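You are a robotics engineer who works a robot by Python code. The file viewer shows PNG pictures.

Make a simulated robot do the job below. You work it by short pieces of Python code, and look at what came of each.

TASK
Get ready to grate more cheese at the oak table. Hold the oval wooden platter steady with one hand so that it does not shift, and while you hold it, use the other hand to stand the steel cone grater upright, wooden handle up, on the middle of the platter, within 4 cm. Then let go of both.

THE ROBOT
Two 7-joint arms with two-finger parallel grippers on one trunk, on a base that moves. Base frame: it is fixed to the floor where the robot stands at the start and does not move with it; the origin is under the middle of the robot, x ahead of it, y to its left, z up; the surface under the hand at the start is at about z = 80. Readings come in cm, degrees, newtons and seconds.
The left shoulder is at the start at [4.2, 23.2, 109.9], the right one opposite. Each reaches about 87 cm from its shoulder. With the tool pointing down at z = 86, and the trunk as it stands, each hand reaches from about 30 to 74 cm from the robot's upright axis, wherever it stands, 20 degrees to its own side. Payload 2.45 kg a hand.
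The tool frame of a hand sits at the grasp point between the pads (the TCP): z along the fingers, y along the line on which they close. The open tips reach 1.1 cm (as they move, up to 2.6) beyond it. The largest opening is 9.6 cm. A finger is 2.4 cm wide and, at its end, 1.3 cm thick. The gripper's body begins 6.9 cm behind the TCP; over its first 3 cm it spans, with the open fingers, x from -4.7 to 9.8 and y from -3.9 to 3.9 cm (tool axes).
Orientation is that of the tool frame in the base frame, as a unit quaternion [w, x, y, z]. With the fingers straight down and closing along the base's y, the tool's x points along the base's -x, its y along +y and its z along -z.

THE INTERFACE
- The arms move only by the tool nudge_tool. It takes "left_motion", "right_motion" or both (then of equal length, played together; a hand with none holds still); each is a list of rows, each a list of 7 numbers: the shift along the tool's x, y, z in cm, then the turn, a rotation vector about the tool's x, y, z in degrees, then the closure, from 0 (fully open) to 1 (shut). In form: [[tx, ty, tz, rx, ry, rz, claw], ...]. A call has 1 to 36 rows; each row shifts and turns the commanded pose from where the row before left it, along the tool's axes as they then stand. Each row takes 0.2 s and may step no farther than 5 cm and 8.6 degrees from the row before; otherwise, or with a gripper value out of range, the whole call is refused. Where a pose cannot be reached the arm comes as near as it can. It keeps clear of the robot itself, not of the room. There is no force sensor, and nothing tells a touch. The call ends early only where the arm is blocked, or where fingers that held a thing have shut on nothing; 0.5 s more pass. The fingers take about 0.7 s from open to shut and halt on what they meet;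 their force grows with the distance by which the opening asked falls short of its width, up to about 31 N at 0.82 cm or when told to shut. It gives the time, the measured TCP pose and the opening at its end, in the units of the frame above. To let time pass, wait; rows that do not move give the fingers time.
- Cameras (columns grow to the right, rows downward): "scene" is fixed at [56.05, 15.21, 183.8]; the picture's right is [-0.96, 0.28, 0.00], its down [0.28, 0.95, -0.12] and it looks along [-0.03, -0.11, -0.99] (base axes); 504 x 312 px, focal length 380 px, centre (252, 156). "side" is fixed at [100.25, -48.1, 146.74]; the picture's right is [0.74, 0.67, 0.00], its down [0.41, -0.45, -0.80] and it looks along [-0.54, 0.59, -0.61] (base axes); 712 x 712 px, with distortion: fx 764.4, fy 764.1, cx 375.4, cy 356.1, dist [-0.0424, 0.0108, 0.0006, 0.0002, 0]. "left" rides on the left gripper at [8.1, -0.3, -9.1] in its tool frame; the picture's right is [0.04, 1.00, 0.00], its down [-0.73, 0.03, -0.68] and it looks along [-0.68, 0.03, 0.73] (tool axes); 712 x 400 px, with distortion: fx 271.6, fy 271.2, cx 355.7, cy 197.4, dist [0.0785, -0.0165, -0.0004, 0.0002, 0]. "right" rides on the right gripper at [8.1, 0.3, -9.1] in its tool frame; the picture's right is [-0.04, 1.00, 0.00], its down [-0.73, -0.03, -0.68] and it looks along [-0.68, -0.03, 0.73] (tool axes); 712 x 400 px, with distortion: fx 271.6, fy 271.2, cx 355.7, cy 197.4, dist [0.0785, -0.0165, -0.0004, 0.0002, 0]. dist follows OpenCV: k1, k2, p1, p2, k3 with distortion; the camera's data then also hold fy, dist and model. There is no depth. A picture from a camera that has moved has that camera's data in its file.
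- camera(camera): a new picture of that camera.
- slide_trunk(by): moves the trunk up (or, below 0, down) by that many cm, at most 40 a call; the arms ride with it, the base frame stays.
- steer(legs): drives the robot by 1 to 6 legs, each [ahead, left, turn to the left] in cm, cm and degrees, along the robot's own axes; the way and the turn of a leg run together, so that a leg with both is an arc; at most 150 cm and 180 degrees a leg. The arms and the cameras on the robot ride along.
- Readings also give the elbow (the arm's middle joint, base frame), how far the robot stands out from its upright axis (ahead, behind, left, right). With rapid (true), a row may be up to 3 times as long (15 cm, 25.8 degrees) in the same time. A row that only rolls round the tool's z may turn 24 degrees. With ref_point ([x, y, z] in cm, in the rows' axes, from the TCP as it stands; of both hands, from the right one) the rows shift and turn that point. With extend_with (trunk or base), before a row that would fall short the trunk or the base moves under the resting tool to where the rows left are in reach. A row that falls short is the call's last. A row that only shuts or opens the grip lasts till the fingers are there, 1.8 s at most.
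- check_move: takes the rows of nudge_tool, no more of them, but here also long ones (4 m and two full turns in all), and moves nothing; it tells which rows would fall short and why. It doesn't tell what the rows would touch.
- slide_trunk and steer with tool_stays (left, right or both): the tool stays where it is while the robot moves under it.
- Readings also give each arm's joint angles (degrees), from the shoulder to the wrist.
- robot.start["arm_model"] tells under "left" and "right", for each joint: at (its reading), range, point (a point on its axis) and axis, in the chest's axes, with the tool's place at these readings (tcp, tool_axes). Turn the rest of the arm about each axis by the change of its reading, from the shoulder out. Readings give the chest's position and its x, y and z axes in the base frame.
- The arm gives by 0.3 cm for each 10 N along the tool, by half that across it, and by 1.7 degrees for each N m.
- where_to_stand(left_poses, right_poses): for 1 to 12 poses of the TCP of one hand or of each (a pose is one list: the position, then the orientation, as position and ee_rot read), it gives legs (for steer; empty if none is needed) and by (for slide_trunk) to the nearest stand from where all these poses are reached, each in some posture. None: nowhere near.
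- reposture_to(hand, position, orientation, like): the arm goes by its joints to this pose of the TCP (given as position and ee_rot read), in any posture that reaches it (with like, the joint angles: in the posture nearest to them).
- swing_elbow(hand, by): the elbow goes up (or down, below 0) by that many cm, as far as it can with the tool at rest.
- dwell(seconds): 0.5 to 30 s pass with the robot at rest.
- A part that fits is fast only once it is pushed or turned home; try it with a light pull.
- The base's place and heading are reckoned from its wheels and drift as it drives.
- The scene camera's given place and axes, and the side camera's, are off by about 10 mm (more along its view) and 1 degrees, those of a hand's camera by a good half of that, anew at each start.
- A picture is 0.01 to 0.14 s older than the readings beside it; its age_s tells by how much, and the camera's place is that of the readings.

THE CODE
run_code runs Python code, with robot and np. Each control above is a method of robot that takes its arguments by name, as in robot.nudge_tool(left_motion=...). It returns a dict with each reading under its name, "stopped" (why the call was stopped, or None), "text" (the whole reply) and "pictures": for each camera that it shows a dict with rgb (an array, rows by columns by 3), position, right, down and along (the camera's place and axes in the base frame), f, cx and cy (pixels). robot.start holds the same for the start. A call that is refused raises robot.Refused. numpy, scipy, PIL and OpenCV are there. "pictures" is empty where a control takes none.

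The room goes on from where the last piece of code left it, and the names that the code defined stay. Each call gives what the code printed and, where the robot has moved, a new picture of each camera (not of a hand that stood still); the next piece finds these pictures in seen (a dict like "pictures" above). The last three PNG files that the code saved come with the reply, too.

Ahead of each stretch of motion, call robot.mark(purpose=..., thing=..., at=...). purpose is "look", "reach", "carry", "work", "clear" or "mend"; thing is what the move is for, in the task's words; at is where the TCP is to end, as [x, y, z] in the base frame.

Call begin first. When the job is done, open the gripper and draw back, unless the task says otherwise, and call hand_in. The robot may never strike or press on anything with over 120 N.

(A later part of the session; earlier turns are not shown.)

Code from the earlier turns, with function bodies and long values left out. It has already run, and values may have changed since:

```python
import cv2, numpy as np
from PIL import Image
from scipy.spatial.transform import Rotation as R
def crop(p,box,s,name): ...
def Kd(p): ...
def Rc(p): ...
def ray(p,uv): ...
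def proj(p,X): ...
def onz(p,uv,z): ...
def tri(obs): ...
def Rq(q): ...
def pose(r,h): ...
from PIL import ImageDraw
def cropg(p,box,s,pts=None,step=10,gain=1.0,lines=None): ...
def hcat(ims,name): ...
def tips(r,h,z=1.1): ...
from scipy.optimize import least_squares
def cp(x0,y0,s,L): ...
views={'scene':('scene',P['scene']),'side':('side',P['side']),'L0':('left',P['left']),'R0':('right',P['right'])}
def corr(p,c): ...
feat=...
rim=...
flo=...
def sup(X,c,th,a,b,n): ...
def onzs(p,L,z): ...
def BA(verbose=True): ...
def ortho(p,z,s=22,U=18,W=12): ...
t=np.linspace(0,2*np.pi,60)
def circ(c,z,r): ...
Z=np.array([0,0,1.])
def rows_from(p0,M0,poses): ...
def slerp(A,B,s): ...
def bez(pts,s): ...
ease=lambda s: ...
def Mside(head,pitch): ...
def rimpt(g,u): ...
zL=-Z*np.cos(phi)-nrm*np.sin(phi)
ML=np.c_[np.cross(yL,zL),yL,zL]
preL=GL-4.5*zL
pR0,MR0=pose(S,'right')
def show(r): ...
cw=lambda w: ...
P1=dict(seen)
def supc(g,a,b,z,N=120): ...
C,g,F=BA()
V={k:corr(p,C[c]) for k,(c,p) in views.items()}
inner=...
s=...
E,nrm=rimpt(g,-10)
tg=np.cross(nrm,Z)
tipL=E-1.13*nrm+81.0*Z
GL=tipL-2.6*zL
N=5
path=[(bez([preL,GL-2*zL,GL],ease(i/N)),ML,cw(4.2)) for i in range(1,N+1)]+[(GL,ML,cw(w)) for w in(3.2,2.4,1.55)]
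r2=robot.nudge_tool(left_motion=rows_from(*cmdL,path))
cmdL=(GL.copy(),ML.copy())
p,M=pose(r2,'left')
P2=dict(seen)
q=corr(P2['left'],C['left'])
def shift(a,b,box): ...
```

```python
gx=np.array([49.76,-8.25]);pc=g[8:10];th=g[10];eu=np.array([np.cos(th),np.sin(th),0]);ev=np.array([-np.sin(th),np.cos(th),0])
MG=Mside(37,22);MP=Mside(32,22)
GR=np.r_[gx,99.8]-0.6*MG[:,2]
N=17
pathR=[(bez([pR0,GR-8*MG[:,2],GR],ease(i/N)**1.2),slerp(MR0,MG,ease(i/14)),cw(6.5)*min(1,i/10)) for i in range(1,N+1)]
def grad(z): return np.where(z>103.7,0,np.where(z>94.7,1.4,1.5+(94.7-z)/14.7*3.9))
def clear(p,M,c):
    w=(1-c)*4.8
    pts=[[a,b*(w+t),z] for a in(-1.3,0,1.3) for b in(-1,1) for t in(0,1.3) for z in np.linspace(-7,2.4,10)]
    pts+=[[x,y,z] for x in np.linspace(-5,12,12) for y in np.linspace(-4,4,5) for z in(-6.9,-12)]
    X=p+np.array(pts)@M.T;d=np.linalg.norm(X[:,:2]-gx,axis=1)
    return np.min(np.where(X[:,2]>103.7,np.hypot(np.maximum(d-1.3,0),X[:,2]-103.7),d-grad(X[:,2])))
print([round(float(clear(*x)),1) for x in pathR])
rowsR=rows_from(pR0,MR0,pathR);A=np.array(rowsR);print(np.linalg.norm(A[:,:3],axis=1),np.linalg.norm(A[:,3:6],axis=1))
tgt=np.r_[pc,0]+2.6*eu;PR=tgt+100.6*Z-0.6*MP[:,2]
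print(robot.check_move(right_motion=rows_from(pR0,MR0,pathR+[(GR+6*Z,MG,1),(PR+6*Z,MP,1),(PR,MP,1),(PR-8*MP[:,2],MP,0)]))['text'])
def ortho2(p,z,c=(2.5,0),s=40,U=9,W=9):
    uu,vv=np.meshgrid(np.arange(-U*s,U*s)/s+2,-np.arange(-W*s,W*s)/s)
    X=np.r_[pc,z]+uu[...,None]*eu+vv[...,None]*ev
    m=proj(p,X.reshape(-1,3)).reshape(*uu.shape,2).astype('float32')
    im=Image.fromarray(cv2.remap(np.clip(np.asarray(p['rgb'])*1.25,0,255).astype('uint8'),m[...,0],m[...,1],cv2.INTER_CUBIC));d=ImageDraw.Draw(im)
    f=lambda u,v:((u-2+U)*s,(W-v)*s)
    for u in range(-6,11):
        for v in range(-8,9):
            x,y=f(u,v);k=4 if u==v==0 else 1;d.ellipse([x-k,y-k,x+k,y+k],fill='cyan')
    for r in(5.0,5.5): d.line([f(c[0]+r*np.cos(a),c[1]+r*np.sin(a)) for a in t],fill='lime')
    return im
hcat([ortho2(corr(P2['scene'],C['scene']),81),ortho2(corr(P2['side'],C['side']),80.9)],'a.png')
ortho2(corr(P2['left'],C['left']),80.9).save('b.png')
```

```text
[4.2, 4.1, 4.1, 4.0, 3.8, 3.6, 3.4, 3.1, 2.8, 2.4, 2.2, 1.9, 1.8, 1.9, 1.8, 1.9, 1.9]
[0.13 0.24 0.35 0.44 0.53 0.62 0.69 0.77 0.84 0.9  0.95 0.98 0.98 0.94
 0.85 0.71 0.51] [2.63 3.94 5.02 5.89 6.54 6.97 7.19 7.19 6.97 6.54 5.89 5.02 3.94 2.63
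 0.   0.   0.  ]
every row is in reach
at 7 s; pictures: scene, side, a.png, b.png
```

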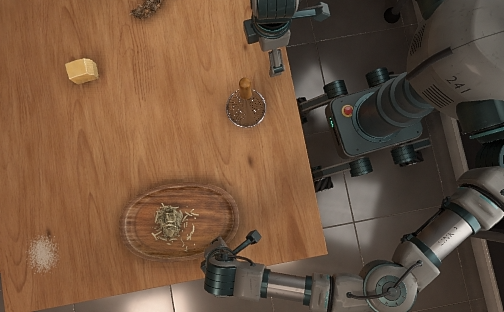

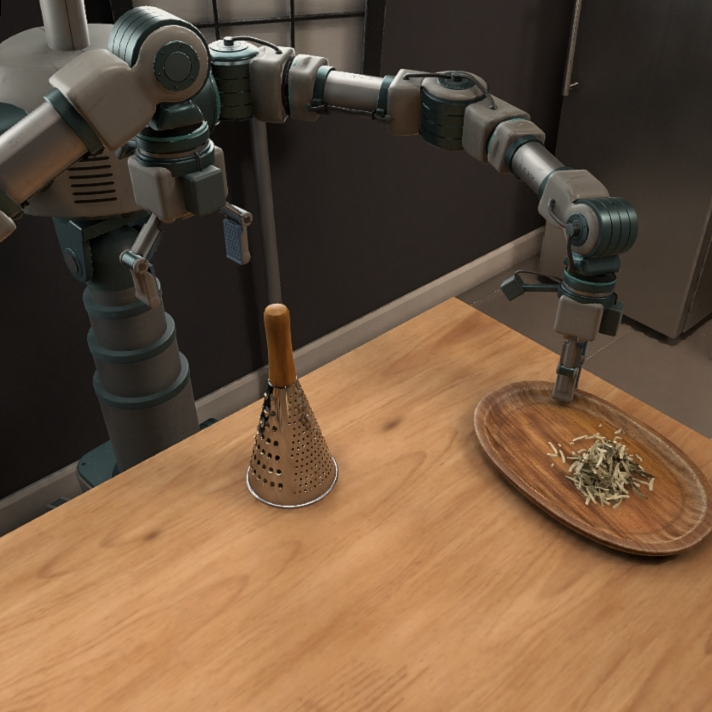

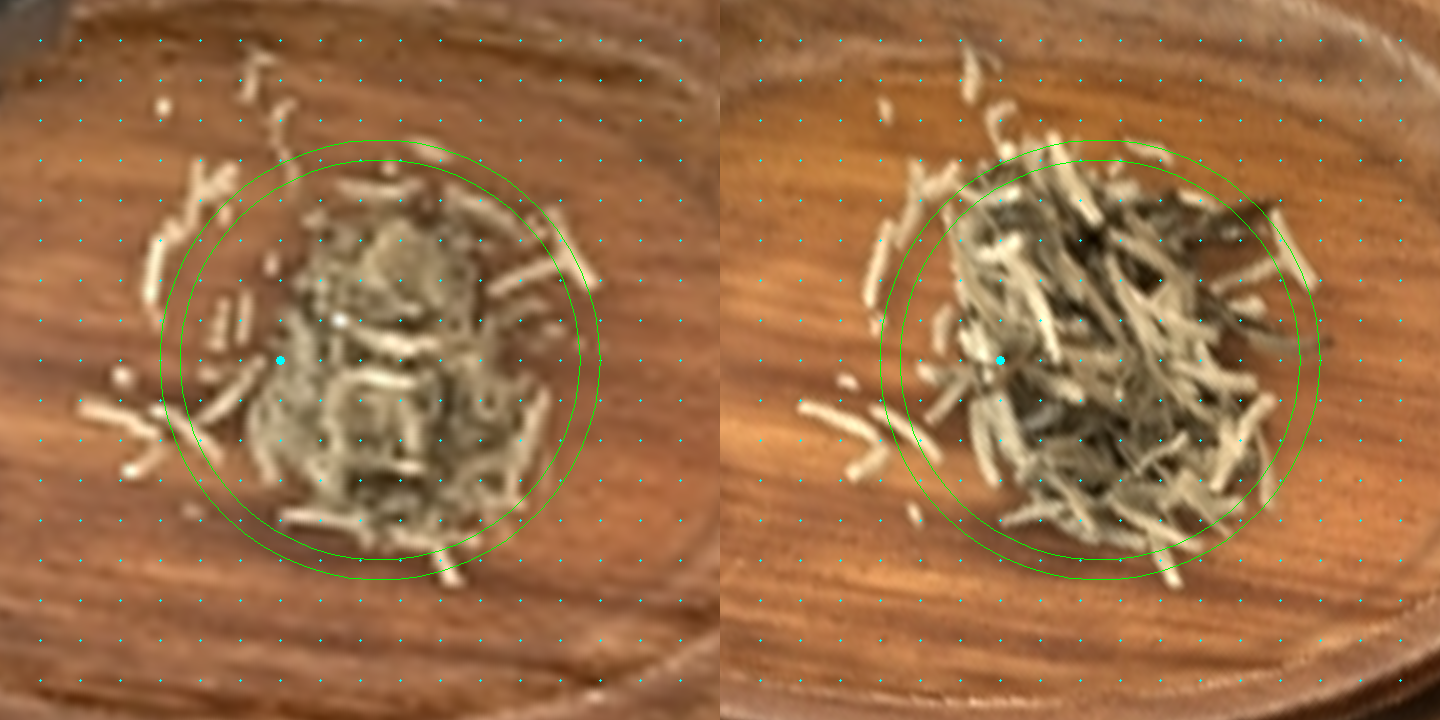

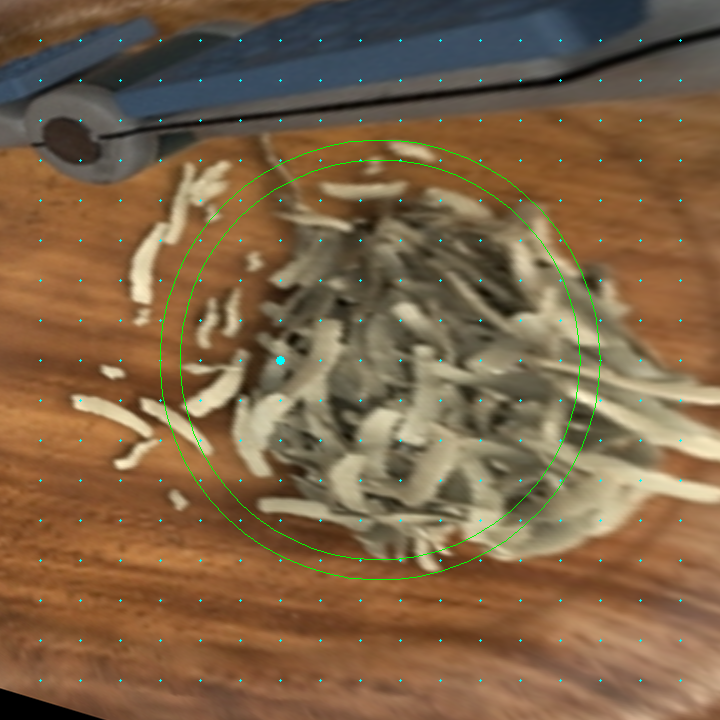

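```python
robot.mark(purpose='work',thing='oval wooden platter',at=GL.tolist())
r3=robot.nudge_tool(left_motion=[[0,0,0,0,0,0,cw(1.22)]])
p,M=pose(r3,'left');print(r3['stopped'],r3['left_width'],p-GL,np.degrees(R.from_matrix(ML.T@M).as_rotvec()))
s3=robot.camera(camera='side')['pictures']['side']
sh=[shift(P1['side'],s3,box)[0] for box in((465,395,535,470),(660,480,712,560),(540,510,620,560))];print(sh)
if r3['stopped'] is None and np.abs(sh).max()<2.5 and r3['left_width']>1.3:
    robot.mark(purpose='reach',thing='steel cone grater',at=GR.tolist())
    r4=robot.nudge_tool(right_motion=rows_from(pR0,MR0,pathR+[(GR,MG,cw(3.6)),(GR,MG,1)]));show(r4)
    cmdR=(GR.copy(),MG.copy())
    p,M=pose(r4,'right');print(p-GR,np.degrees(R.from_matrix(MG.T@M).as_rotvec()))
```

```text
None 1.61 [-0.12  0.16  0.03] [ 0.08  0.07 -0.24]
[array([-0.15,  0.31], dtype=float32), array([-0.31,  0.64], dtype=float32), array([-0.68,  0.38], dtype=float32)]
{'stopped': None, 'clock': 13.1, 'left_position': [66.36, 25.53, 83.43], 'left_ee_rot': [0.012, -0.147, 0.985, -0.087], 'left_width': 1.61, 'left_joint angles': [94.1, 32.2, -97.1, 56.2, -79.0, 75.6, -140.6], 'left_elbow': [34.74, 39.04, 108.46], 'right_position': [49.32, -8.62, 99.98], 'right_ee_rot': [0.527, -0.264, 0.788, 0.18], 'right_width': 2.48, 'right_joint angles': [76.9, 57.0, -72.6, 137.8, -148.6, 50.8, -122.1], 'right_elbow': [24.43, -50.5, 104.01], "right joints allow a turn about the tool's z of": [320.0, -80.0], 'trunk travel left (down, up)': [-26.8, 29.8], 'robot x, y, heading': [-0.06, 0.09, 0.1], 'stands out': [70.9, 27.5, 45.8, 57.5], 'chest position': [2.96, 0.01, 109.94], 'chest axes': [[0.9938, 0.0, -0.111], [0.0, 1.0, -0.0001], [0.111, 0.0001, 0.9938]]}
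[ 0.   -0.04 -0.04] [-0.35  0.35  0.19]
at 13 s; pictures: scene, right, side
```

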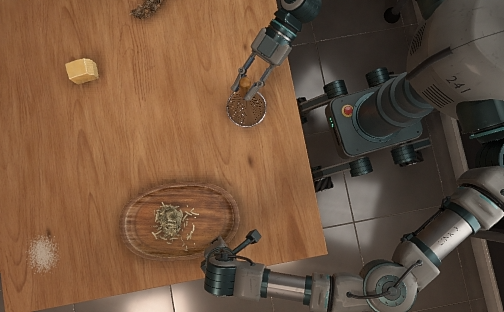

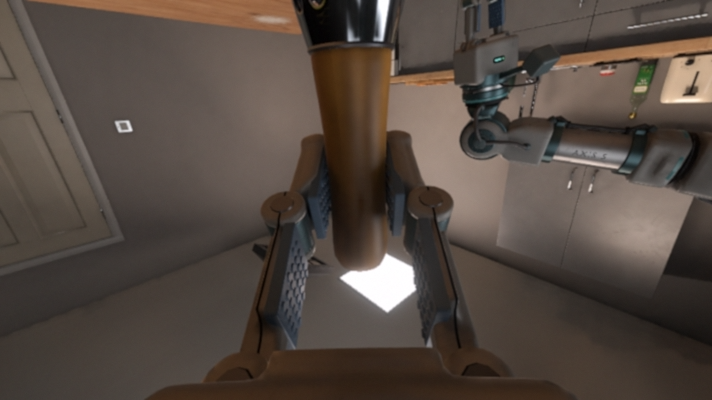

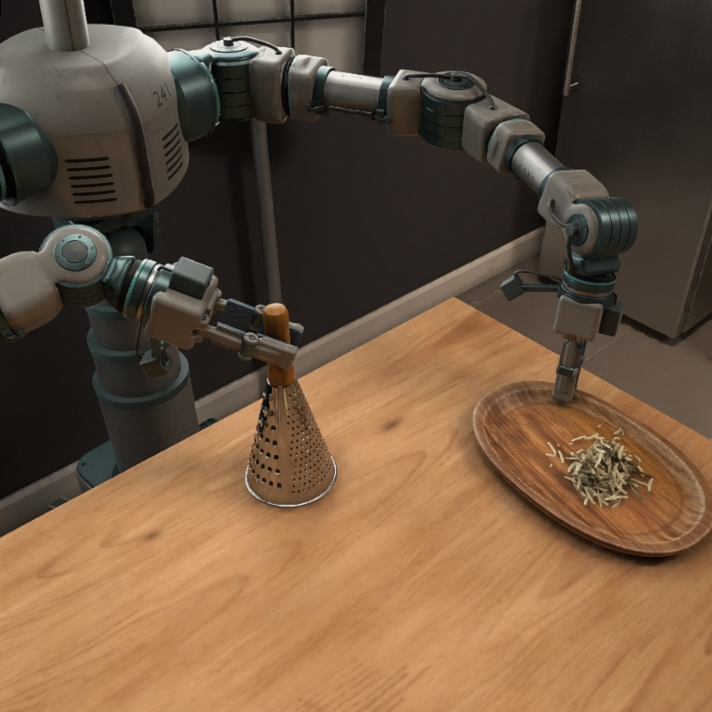

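```python
P4=dict(seen)
print('heap top',tri([(corr(P2['scene'],C['scene']),(168.3,221)),(corr(P2['left'],C['left']),(162,256))]))
print([shift(P1['side'],P4['side'],box)[0] for box in((465,395,535,470),(660,480,712,560),(540,510,620,560))])
tgt=np.r_[pc,0]+2.4*eu-0.5*ev
PR=tgt+(99.8+0.9)*Z-0.6*MP[:,2];PRh=PR+5.2*Z
N=20
ss=np.linspace(0,1,400);cv=np.array([bez([GR,GR+11*Z,PRh+4*Z,PRh],s) for s in ss]);L=np.r_[0,np.cumsum(np.linalg.norm(np.diff(cv,axis=0),axis=1))]
path=[(np.array([np.interp(ease(i/N)*L[-1],L,cv[:,k]) for k in range(3)]),slerp(MG,MP,ease(i/N)),1) for i in range(1,N+1)]
print(np.array([x[0] for x in path]).T)
rows=rows_from(*cmdR,path)
ck=robot.check_move(right_motion=rows)['text'];print(ck)
if 'every row' in ck:
    robot.mark(purpose='carry',thing='steel cone grater',at=PR.tolist())
    r5=robot.nudge_tool(right_motion=rows);show(r5)
    cmdR=(PRh.copy(),MP.copy())
    p,M=pose(r5,'right');print(p-PRh,np.degrees(R.from_matrix(MP.T@M).as_rotvec()))
    l5=robot.camera(camera='left')['pictures']['left'];cropg(l5,(0,0,712,400),2,step=50,gain=1.3).save('a.png')
```

```text
heap top (array([77.55, 15.99, 83.85]), [0.38, 0.38])
[array([-1.21,  0.57], dtype=float32), array([-1.69,  1.19], dtype=float32), array([-1.76,  1.06], dtype=float32)]
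[[ 49.38  49.69  50.36  51.42  52.79  54.39  56.16  58.06  60.03  62.05
   64.08  66.08  68.02  69.87  71.6   73.17  74.54  75.68  76.52  76.87]
 [ -8.53  -8.26  -7.67  -6.74  -5.55  -4.15  -2.6   -0.94   0.78   2.55
    4.32   6.07   7.77   9.39  10.89  12.27  13.47  14.47  15.2   15.5 ]
 [100.93 102.12 103.42 104.64 105.69 106.57 107.28 107.85 108.28 108.59
  108.78 108.87 108.86 108.75 108.56 108.29 107.92 107.46 106.87 106.12]]
every row is in reach
{'stopped': None, 'clock': 18.2, 'left_position': [66.31, 25.6, 83.56], 'left_ee_rot': [0.013, -0.146, 0.985, -0.089], 'left_width': 1.61, 'left_joint angles': [94.3, 32.3, -97.1, 56.8, -79.1, 75.5, -140.2], 'left_elbow': [34.6, 38.99, 108.68], 'right_position': [76.71, 15.37, 106.35], 'right_ee_rot': [0.538, -0.23, 0.797, 0.153], 'right_width': 2.48, 'right_joint angles': [95.4, -3.7, -77.7, 49.6, -131.9, 36.6, -144.6], 'right_elbow': [38.51, -18.24, 109.88], "right joints allow a turn about the tool's z of": [350.0, -40.0], 'trunk travel left (down, up)': [-26.8, 29.8], 'robot x, y, heading': [-0.06, 0.09, 0.1], 'stands out': [80.4, 27.5, 46.1, 29.0], 'chest position': [2.87, 0.18, 110.0], 'chest axes': [[0.9937, -0.0002, -0.1122], [-0.0001, 1.0, -0.002], [0.1122, 0.002, 0.9937]]}
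[-0.16 -0.13  0.23] [ 0.03  0.02 -0.21]
at 18 s; pictures: scene, right, side, a.png
```

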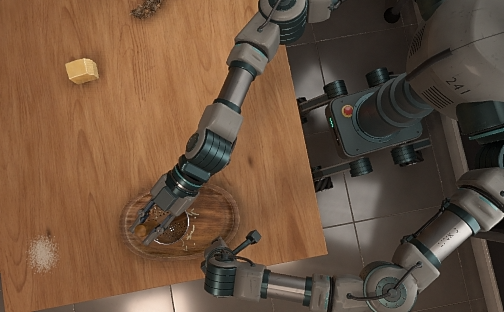

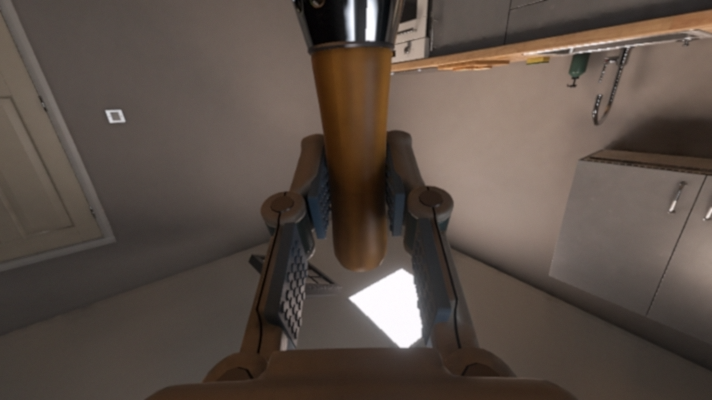

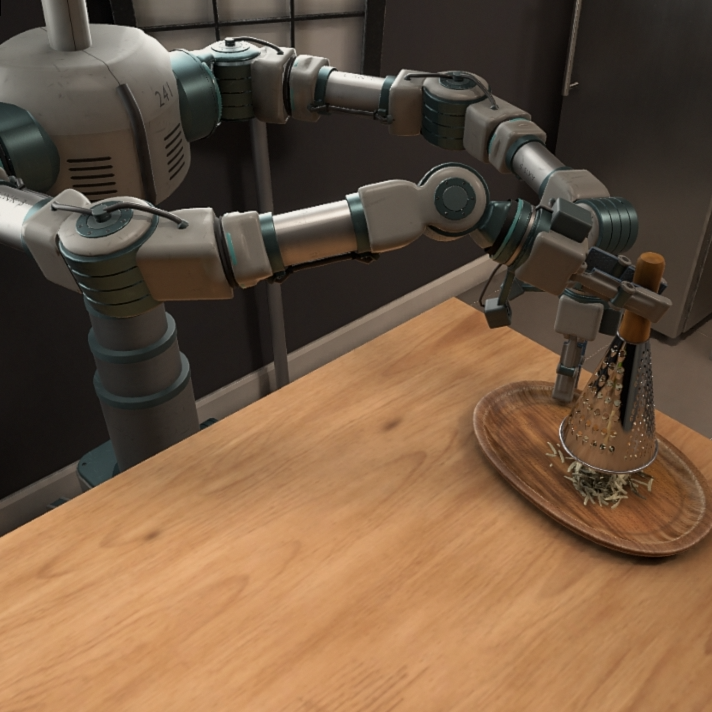

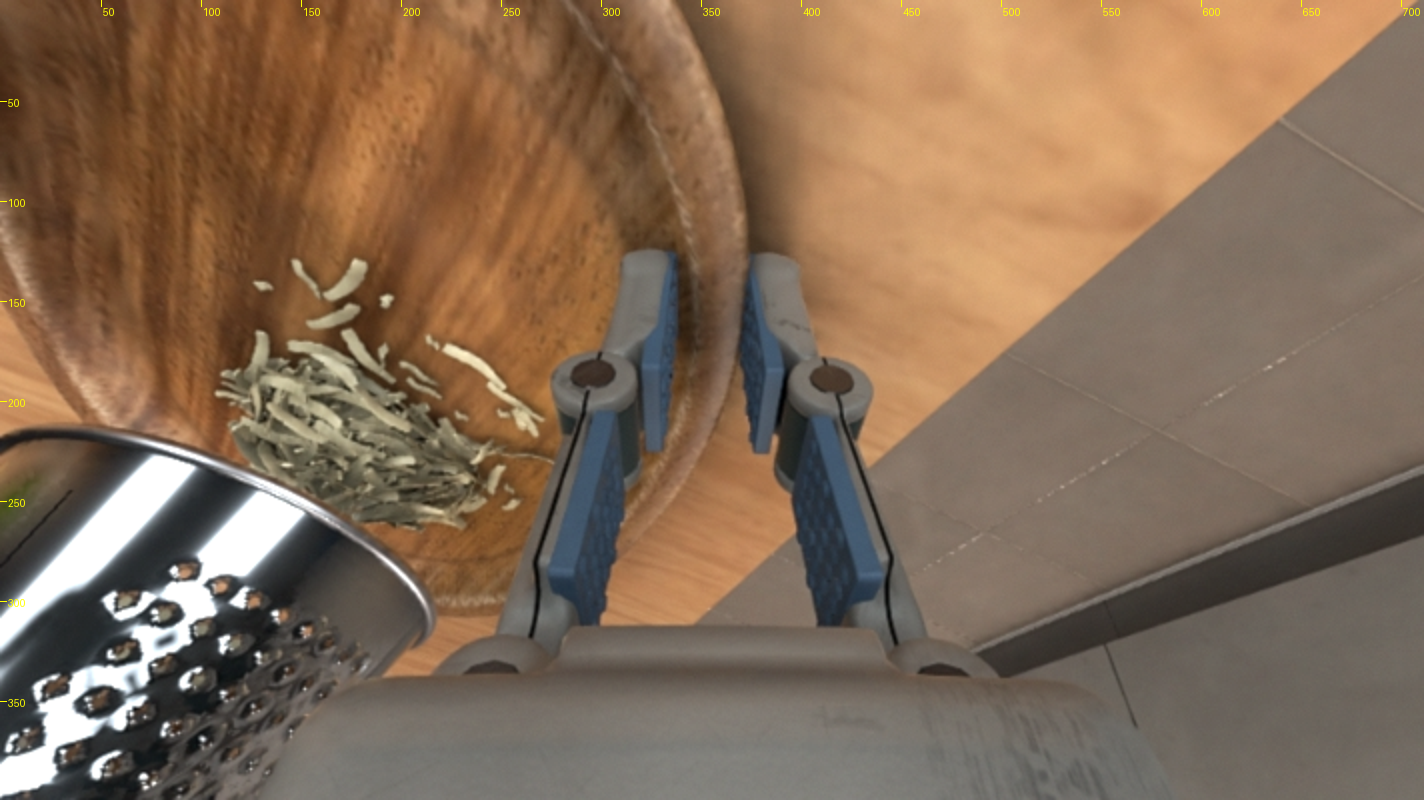

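```python
P5=dict(seen)
qs=corr(P5['side'],C['side']);ql=corr(l5,C['left']);qc=corr(P5['scene'],C['scene'])
p,M=pose(r5,'right');ax=p+.6*M[:,2];zb=ax[2]-(99.76-79.85);print(ax,zb)
Lc=circ(ax,zb+.25,5.37)
hcat([cropg(qs,(545,380,675,510),6,lines=[proj(qs,Lc)],gain=1.2),cropg(qc,(135,185,215,265),9,lines=[proj(qc,Lc)],gain=1.3)],'a.png')
cropg(ql,(0,110,280,350),4,step=20,lines=[proj(ql,Lc)],gain=1.2).save('b.png')
print([shift(P1['side'],P5['side'],box)[0] for box in((465,395,535,470),(670,490,712,560),(540,512,620,560))])
```

```text
[ 77.18  15.66 106.13] 86.21506278959639
[array([-0.94,  0.37], dtype=float32), array([-1.87,  1.22], dtype=float32), array([-1.43,  1.22], dtype=float32)]
at 18 s; pictures: a.png, b.png
```

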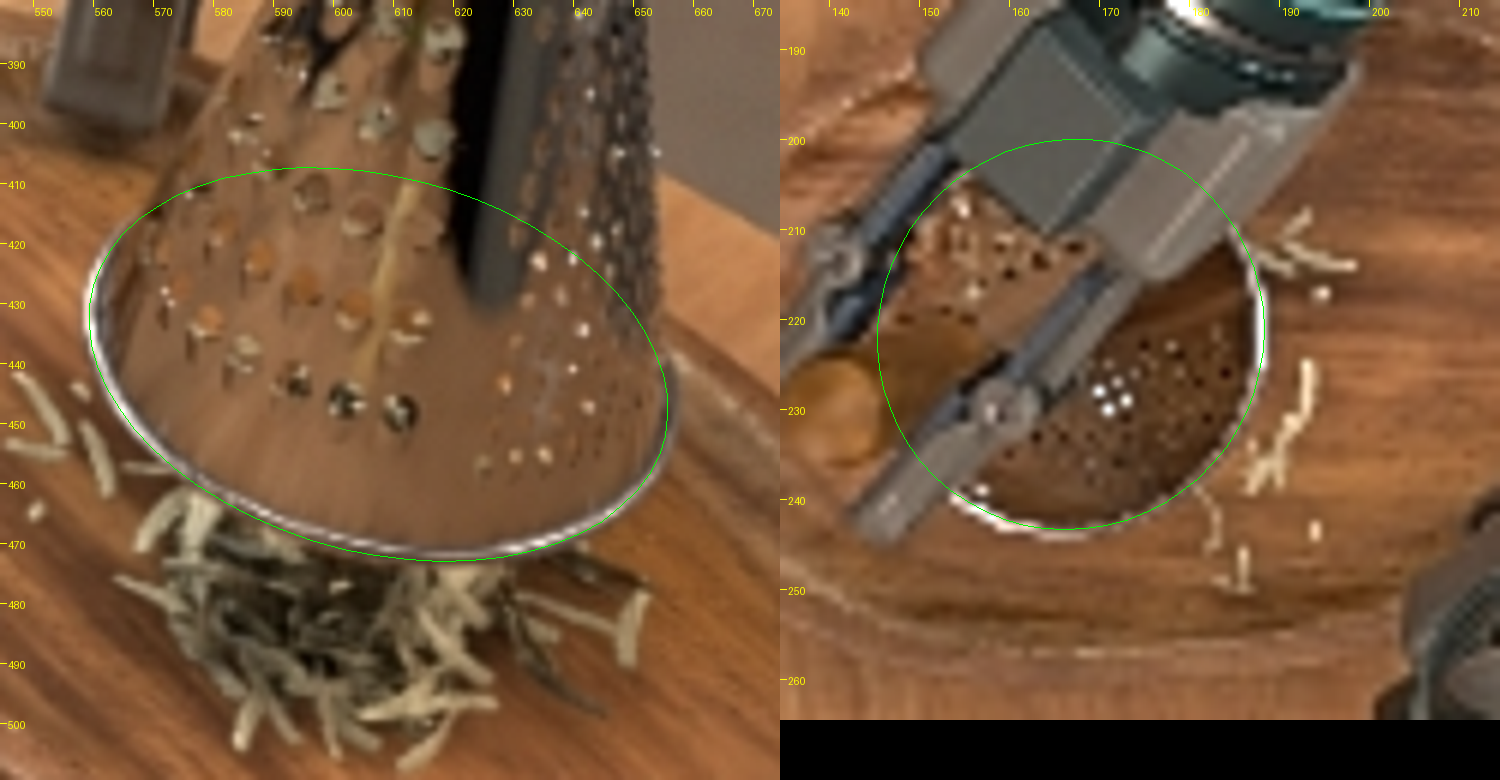

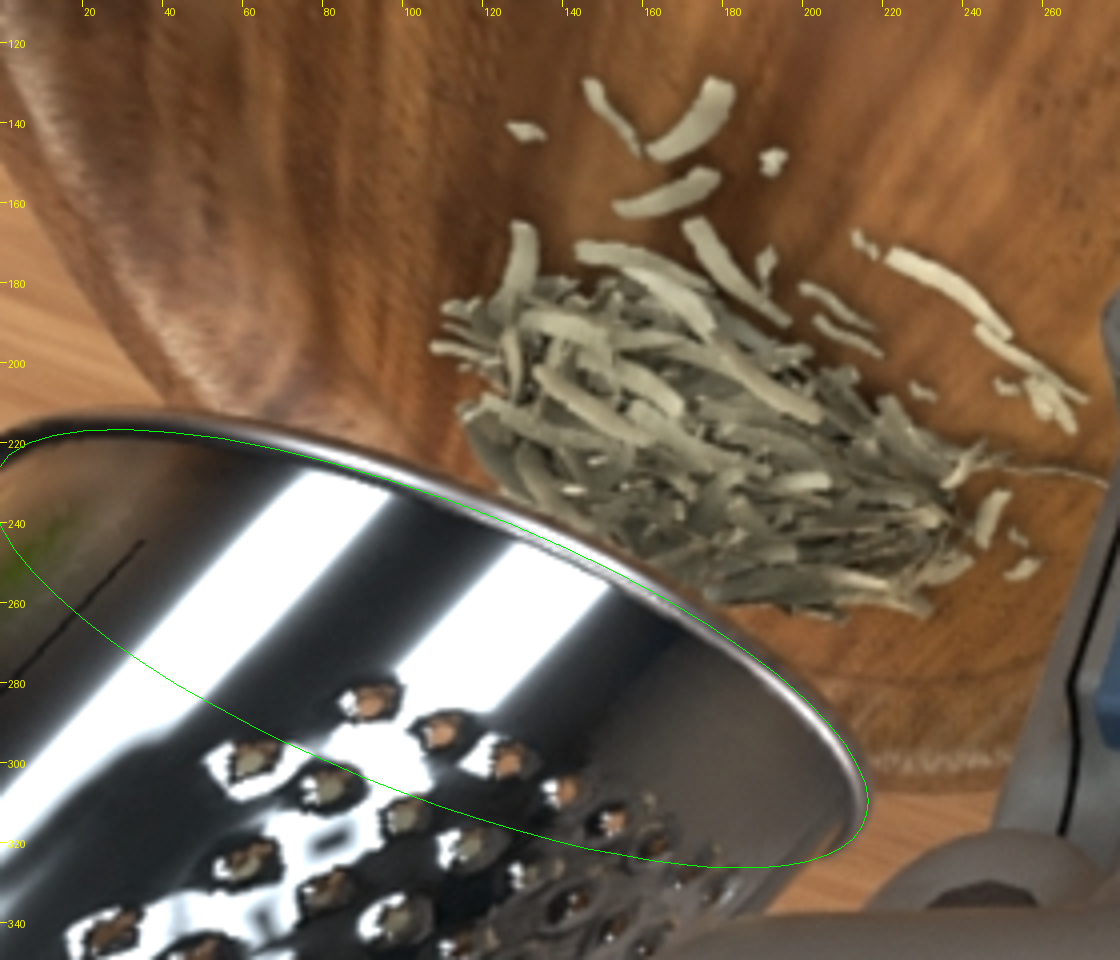

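```python
mid=PRh-3.2*Z+0.15*eu
path=[(PRh+(mid-PRh)*s,MP,1) for s in(.22,.5,.78,1)]
robot.mark(purpose='carry',thing='steel cone grater',at=(PRh-5.45*Z+0.15*eu).tolist())
r6=robot.nudge_tool(right_motion=rows_from(*cmdR,path));cmdR=(mid.copy(),MP.copy())
p,M=pose(r6,'right');print(r6['stopped'],p,p-mid,np.degrees(R.from_matrix(MP.T@M).as_rotvec()),r6['left_width'],r6['right_width'],r6['left_position'])
l6=robot.camera(camera='left')['pictures']['left'];ql=corr(l6,C['left'])
ax=p+.6*M[:,2];zb=ax[2]-(99.76-79.85);print(ax,zb)
cropg(ql,(0,80,320,350),4,step=20,lines=[proj(ql,circ(ax,zb+.2,5.37)),proj(ql,circ(ax,80.75,5.37))],gain=1.2).save('b.png')
```

```text
None [ 76.81  15.37 103.08] [-0.21 -0.11  0.16] [ 0.01 -0.04 -0.24] 1.61 2.48 [66.31, 25.6, 83.56]
[ 77.28  15.66 102.86] 82.945660641865
at 19 s; pictures: scene, right, side, b.png
```

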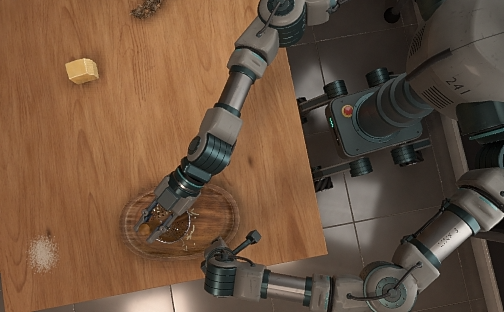

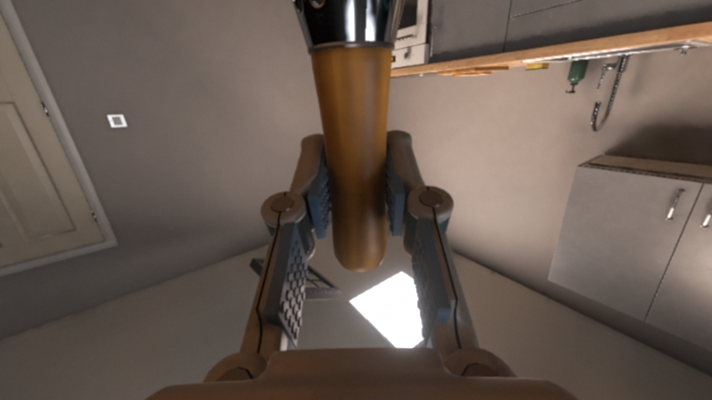

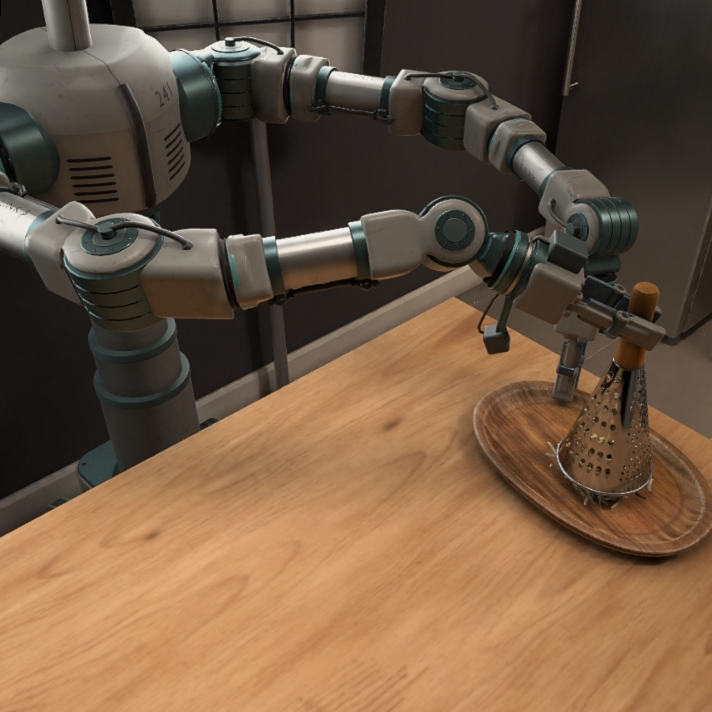

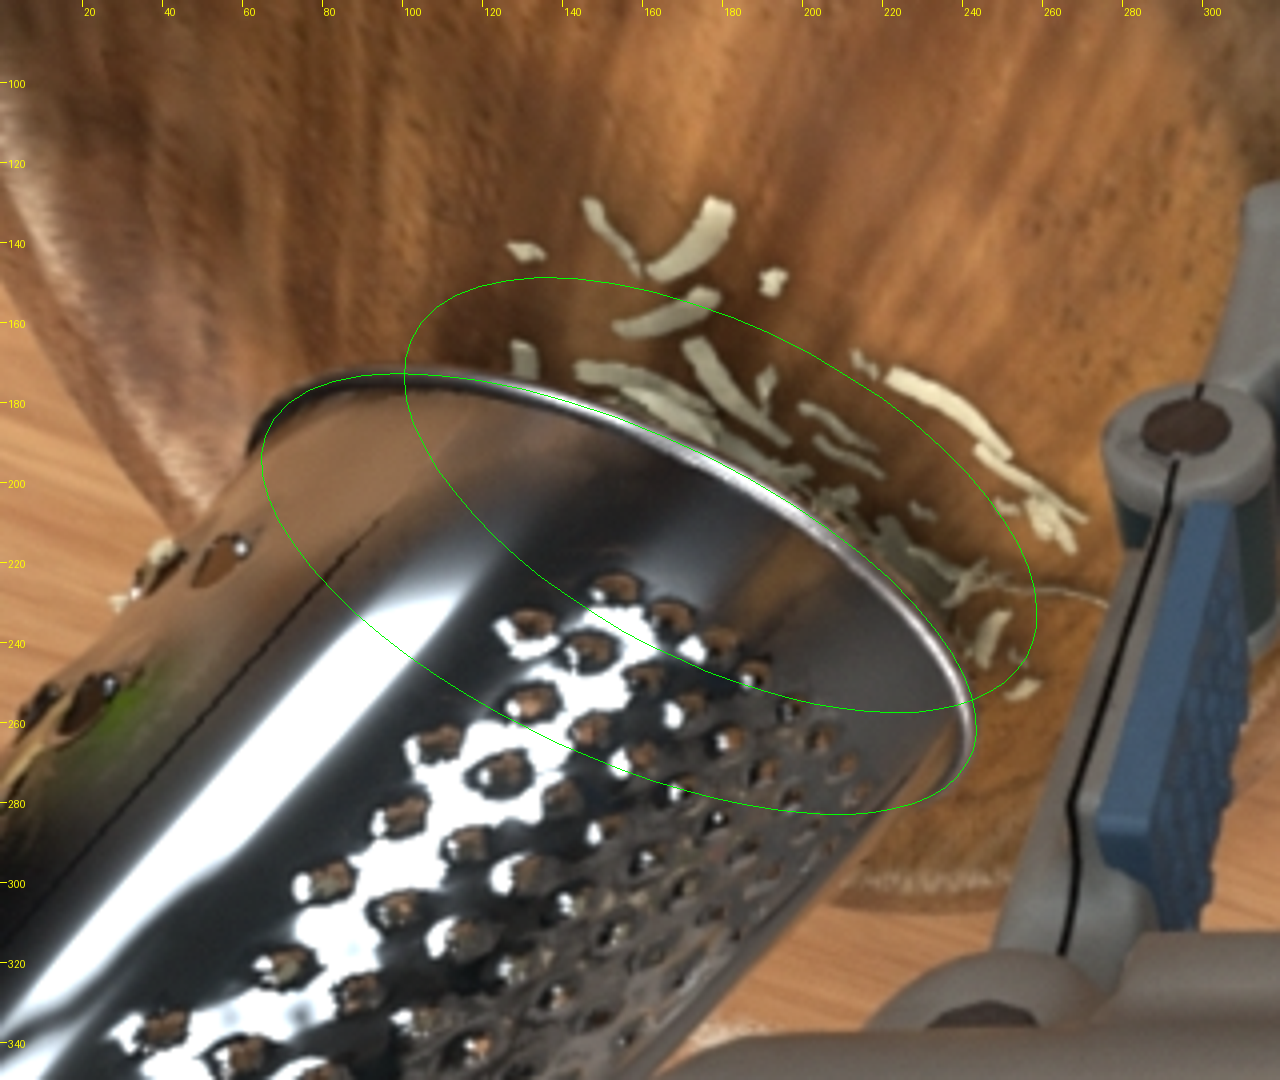

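```python
end=mid-2.2*Z
path=[(mid+(end-mid)*s,MP,1) for s in(.3,.6,.8,.92,1)]
robot.mark(purpose='carry',thing='steel cone grater',at=end.tolist())
r7=robot.nudge_tool(right_motion=rows_from(*cmdR,path));cmdR=(end.copy(),MP.copy())
p,M=pose(r7,'right');print(r7['stopped'],p,p-end,np.degrees(R.from_matrix(MP.T@M).as_rotvec()),r7['left_width'],r7['right_width'],r7['left_position'])
l7=robot.camera(camera='left')['pictures']['left'];ql=corr(l7,C['left'])
s7=robot.camera(camera='side')['pictures']['side'];qs=corr(s7,C['side'])
ax=p+.6*M[:,2];zb=ax[2]-(99.76-79.85);print(ax,zb)
cropg(ql,(0,80,320,350),4,step=20,lines=[proj(ql,circ(ax,zb+.2,5.37))],gain=1.2).save('b.png')
cropg(qs,(520,400,690,540),6,lines=[proj(qs,circ(ax,zb+.2,5.37))],gain=1.2).save('a.png')
```

```text
None [ 76.85  15.43 100.98] [-0.17 -0.05  0.26] [ 0.1  -0.15 -0.16] 1.61 2.48 [66.31, 25.6, 83.56]
[ 77.32  15.72 100.76] 80.84672089737165
at 22 s; pictures: scene, right, side, b.png, a.png
```

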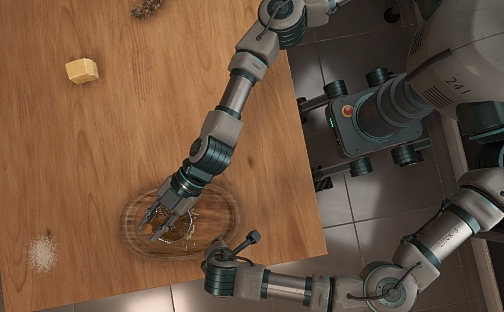

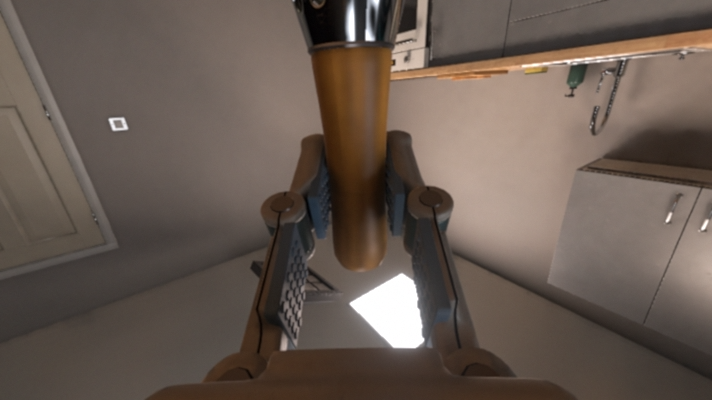

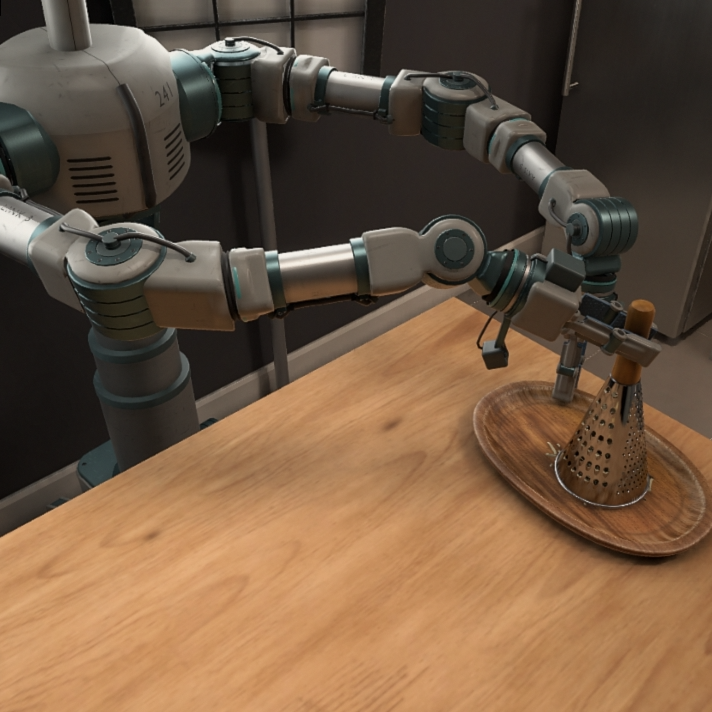

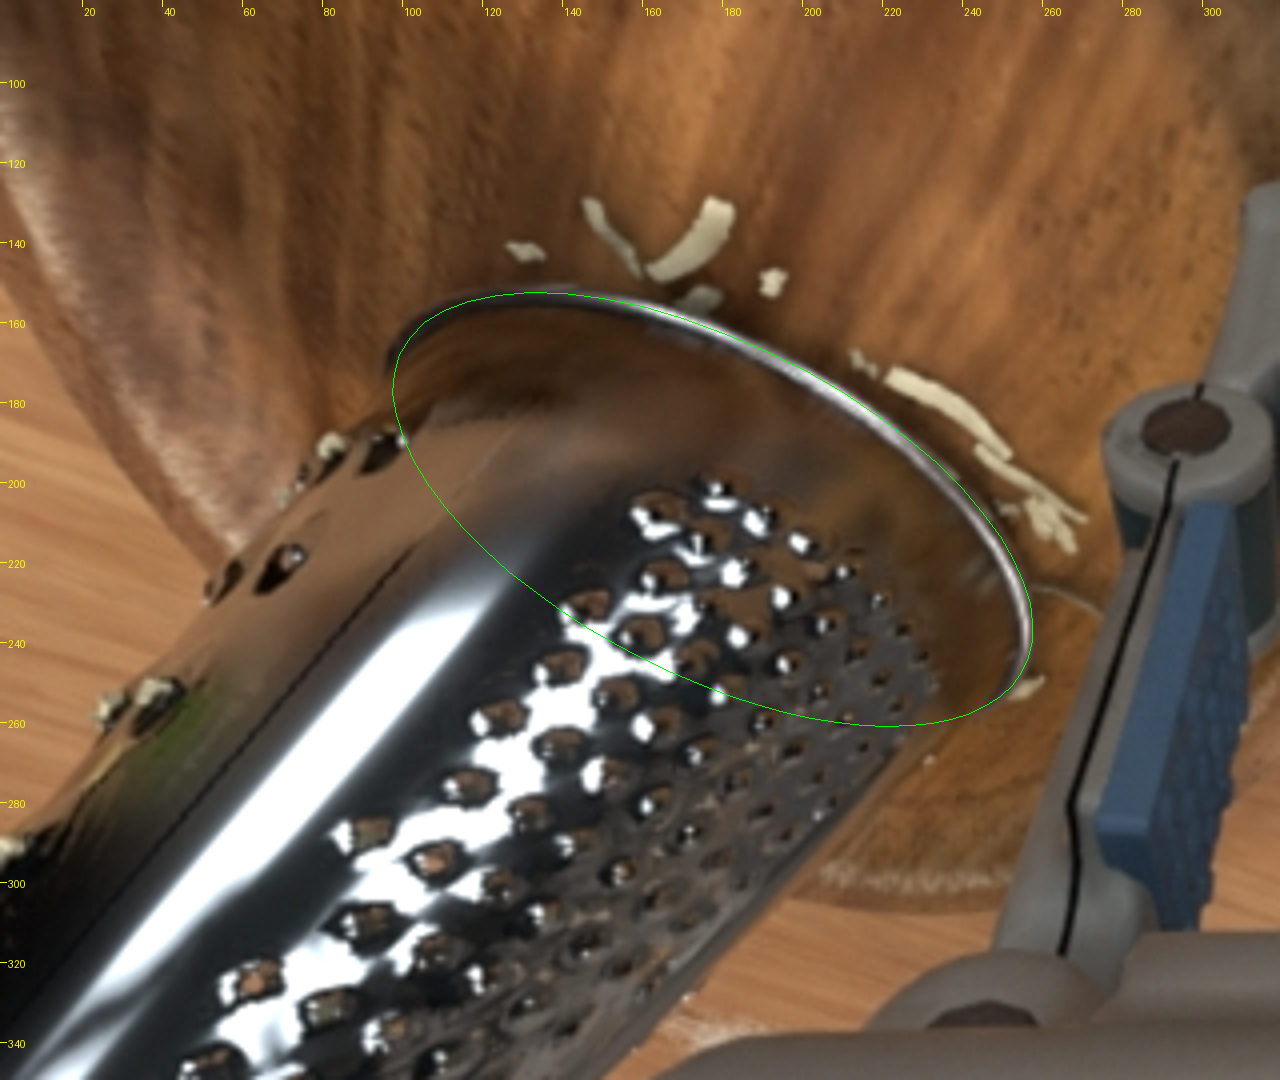

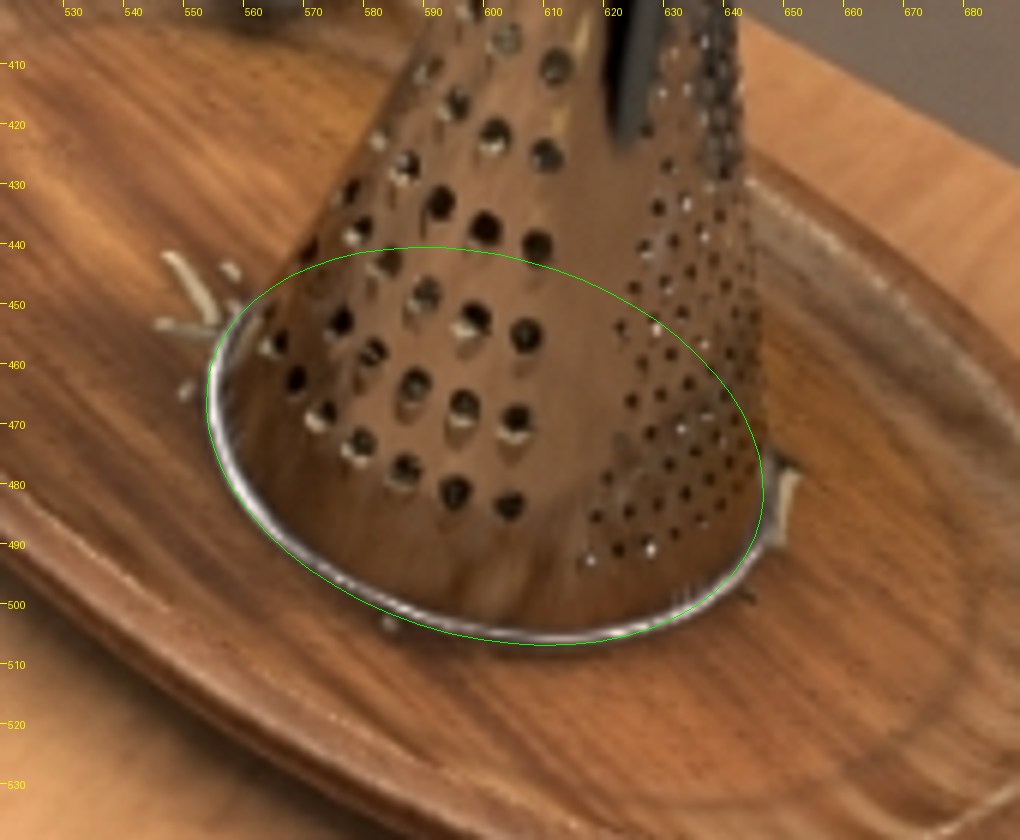

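```python
seat=end-0.15*Z;back=seat-13*MP[:,2]+1.5*Z
path=[(seat,MP,1),(seat,MP,cw(3.2)),(seat,MP,cw(6.5))]
N=8
path+=[(bez([seat,seat-7*MP[:,2],back],ease(i/N)),MP,cw(6.5)*max(0,1-i/4)) for i in range(1,N+1)]
robot.mark(purpose='clear',thing='steel cone grater',at=back.tolist())
r8=robot.nudge_tool(right_motion=rows_from(*cmdR,path));cmdR=(back.copy(),MP.copy());show(r8)
l8=robot.camera(camera='left')['pictures']['left'];ql=corr(l8,C['left'])
s8=robot.camera(camera='side')['pictures']['side'];qs=corr(s8,C['side'])
cropg(ql,(0,80,420,350),3,step=20,lines=[proj(ql,circ(ax,zb+.2,5.37))],gain=1.2).save('b.png')
cropg(qs,(520,285,690,540),4,lines=[proj(qs,circ(ax,zb+.2,5.37)),proj(qs,circ(ax,zb+22.9,1.3))],gain=1.2).save('a.png')
```

```text
{'stopped': None, 'clock': 26.1, 'left_position': [66.3, 25.6, 83.56], 'left_ee_rot': [0.014, -0.146, 0.985, -0.088], 'left_width': 1.61, 'left_joint angles': [94.3, 32.3, -97.1, 56.6, -79.1, 75.6, -140.4], 'left_elbow': [34.72, 38.91, 108.41], 'right_position': [66.59, 8.95, 107.02], 'right_ee_rot': [0.539, -0.228, 0.796, 0.155], 'right_width': 9.61, 'right_joint angles': [91.6, 16.3, -75.4, 90.7, -144.3, 53.6, -126.9], 'right_elbow': [37.88, -29.89, 108.1], "right joints allow a turn about the tool's z of": [340.0, -130.0], 'trunk travel left (down, up)': [-26.8, 29.8], 'robot x, y, heading': [-0.06, 0.09, 0.1], 'stands out': [71.0, 27.5, 46.1, 36.8], 'chest position': [2.89, 0.16, 109.87], 'chest axes': [[0.9937, -0.0002, -0.1118], [0.0, 1.0, -0.0014], [0.1118, 0.0014, 0.9937]]}
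at 27 s; pictures: scene, right, side, b.png, a.png
```

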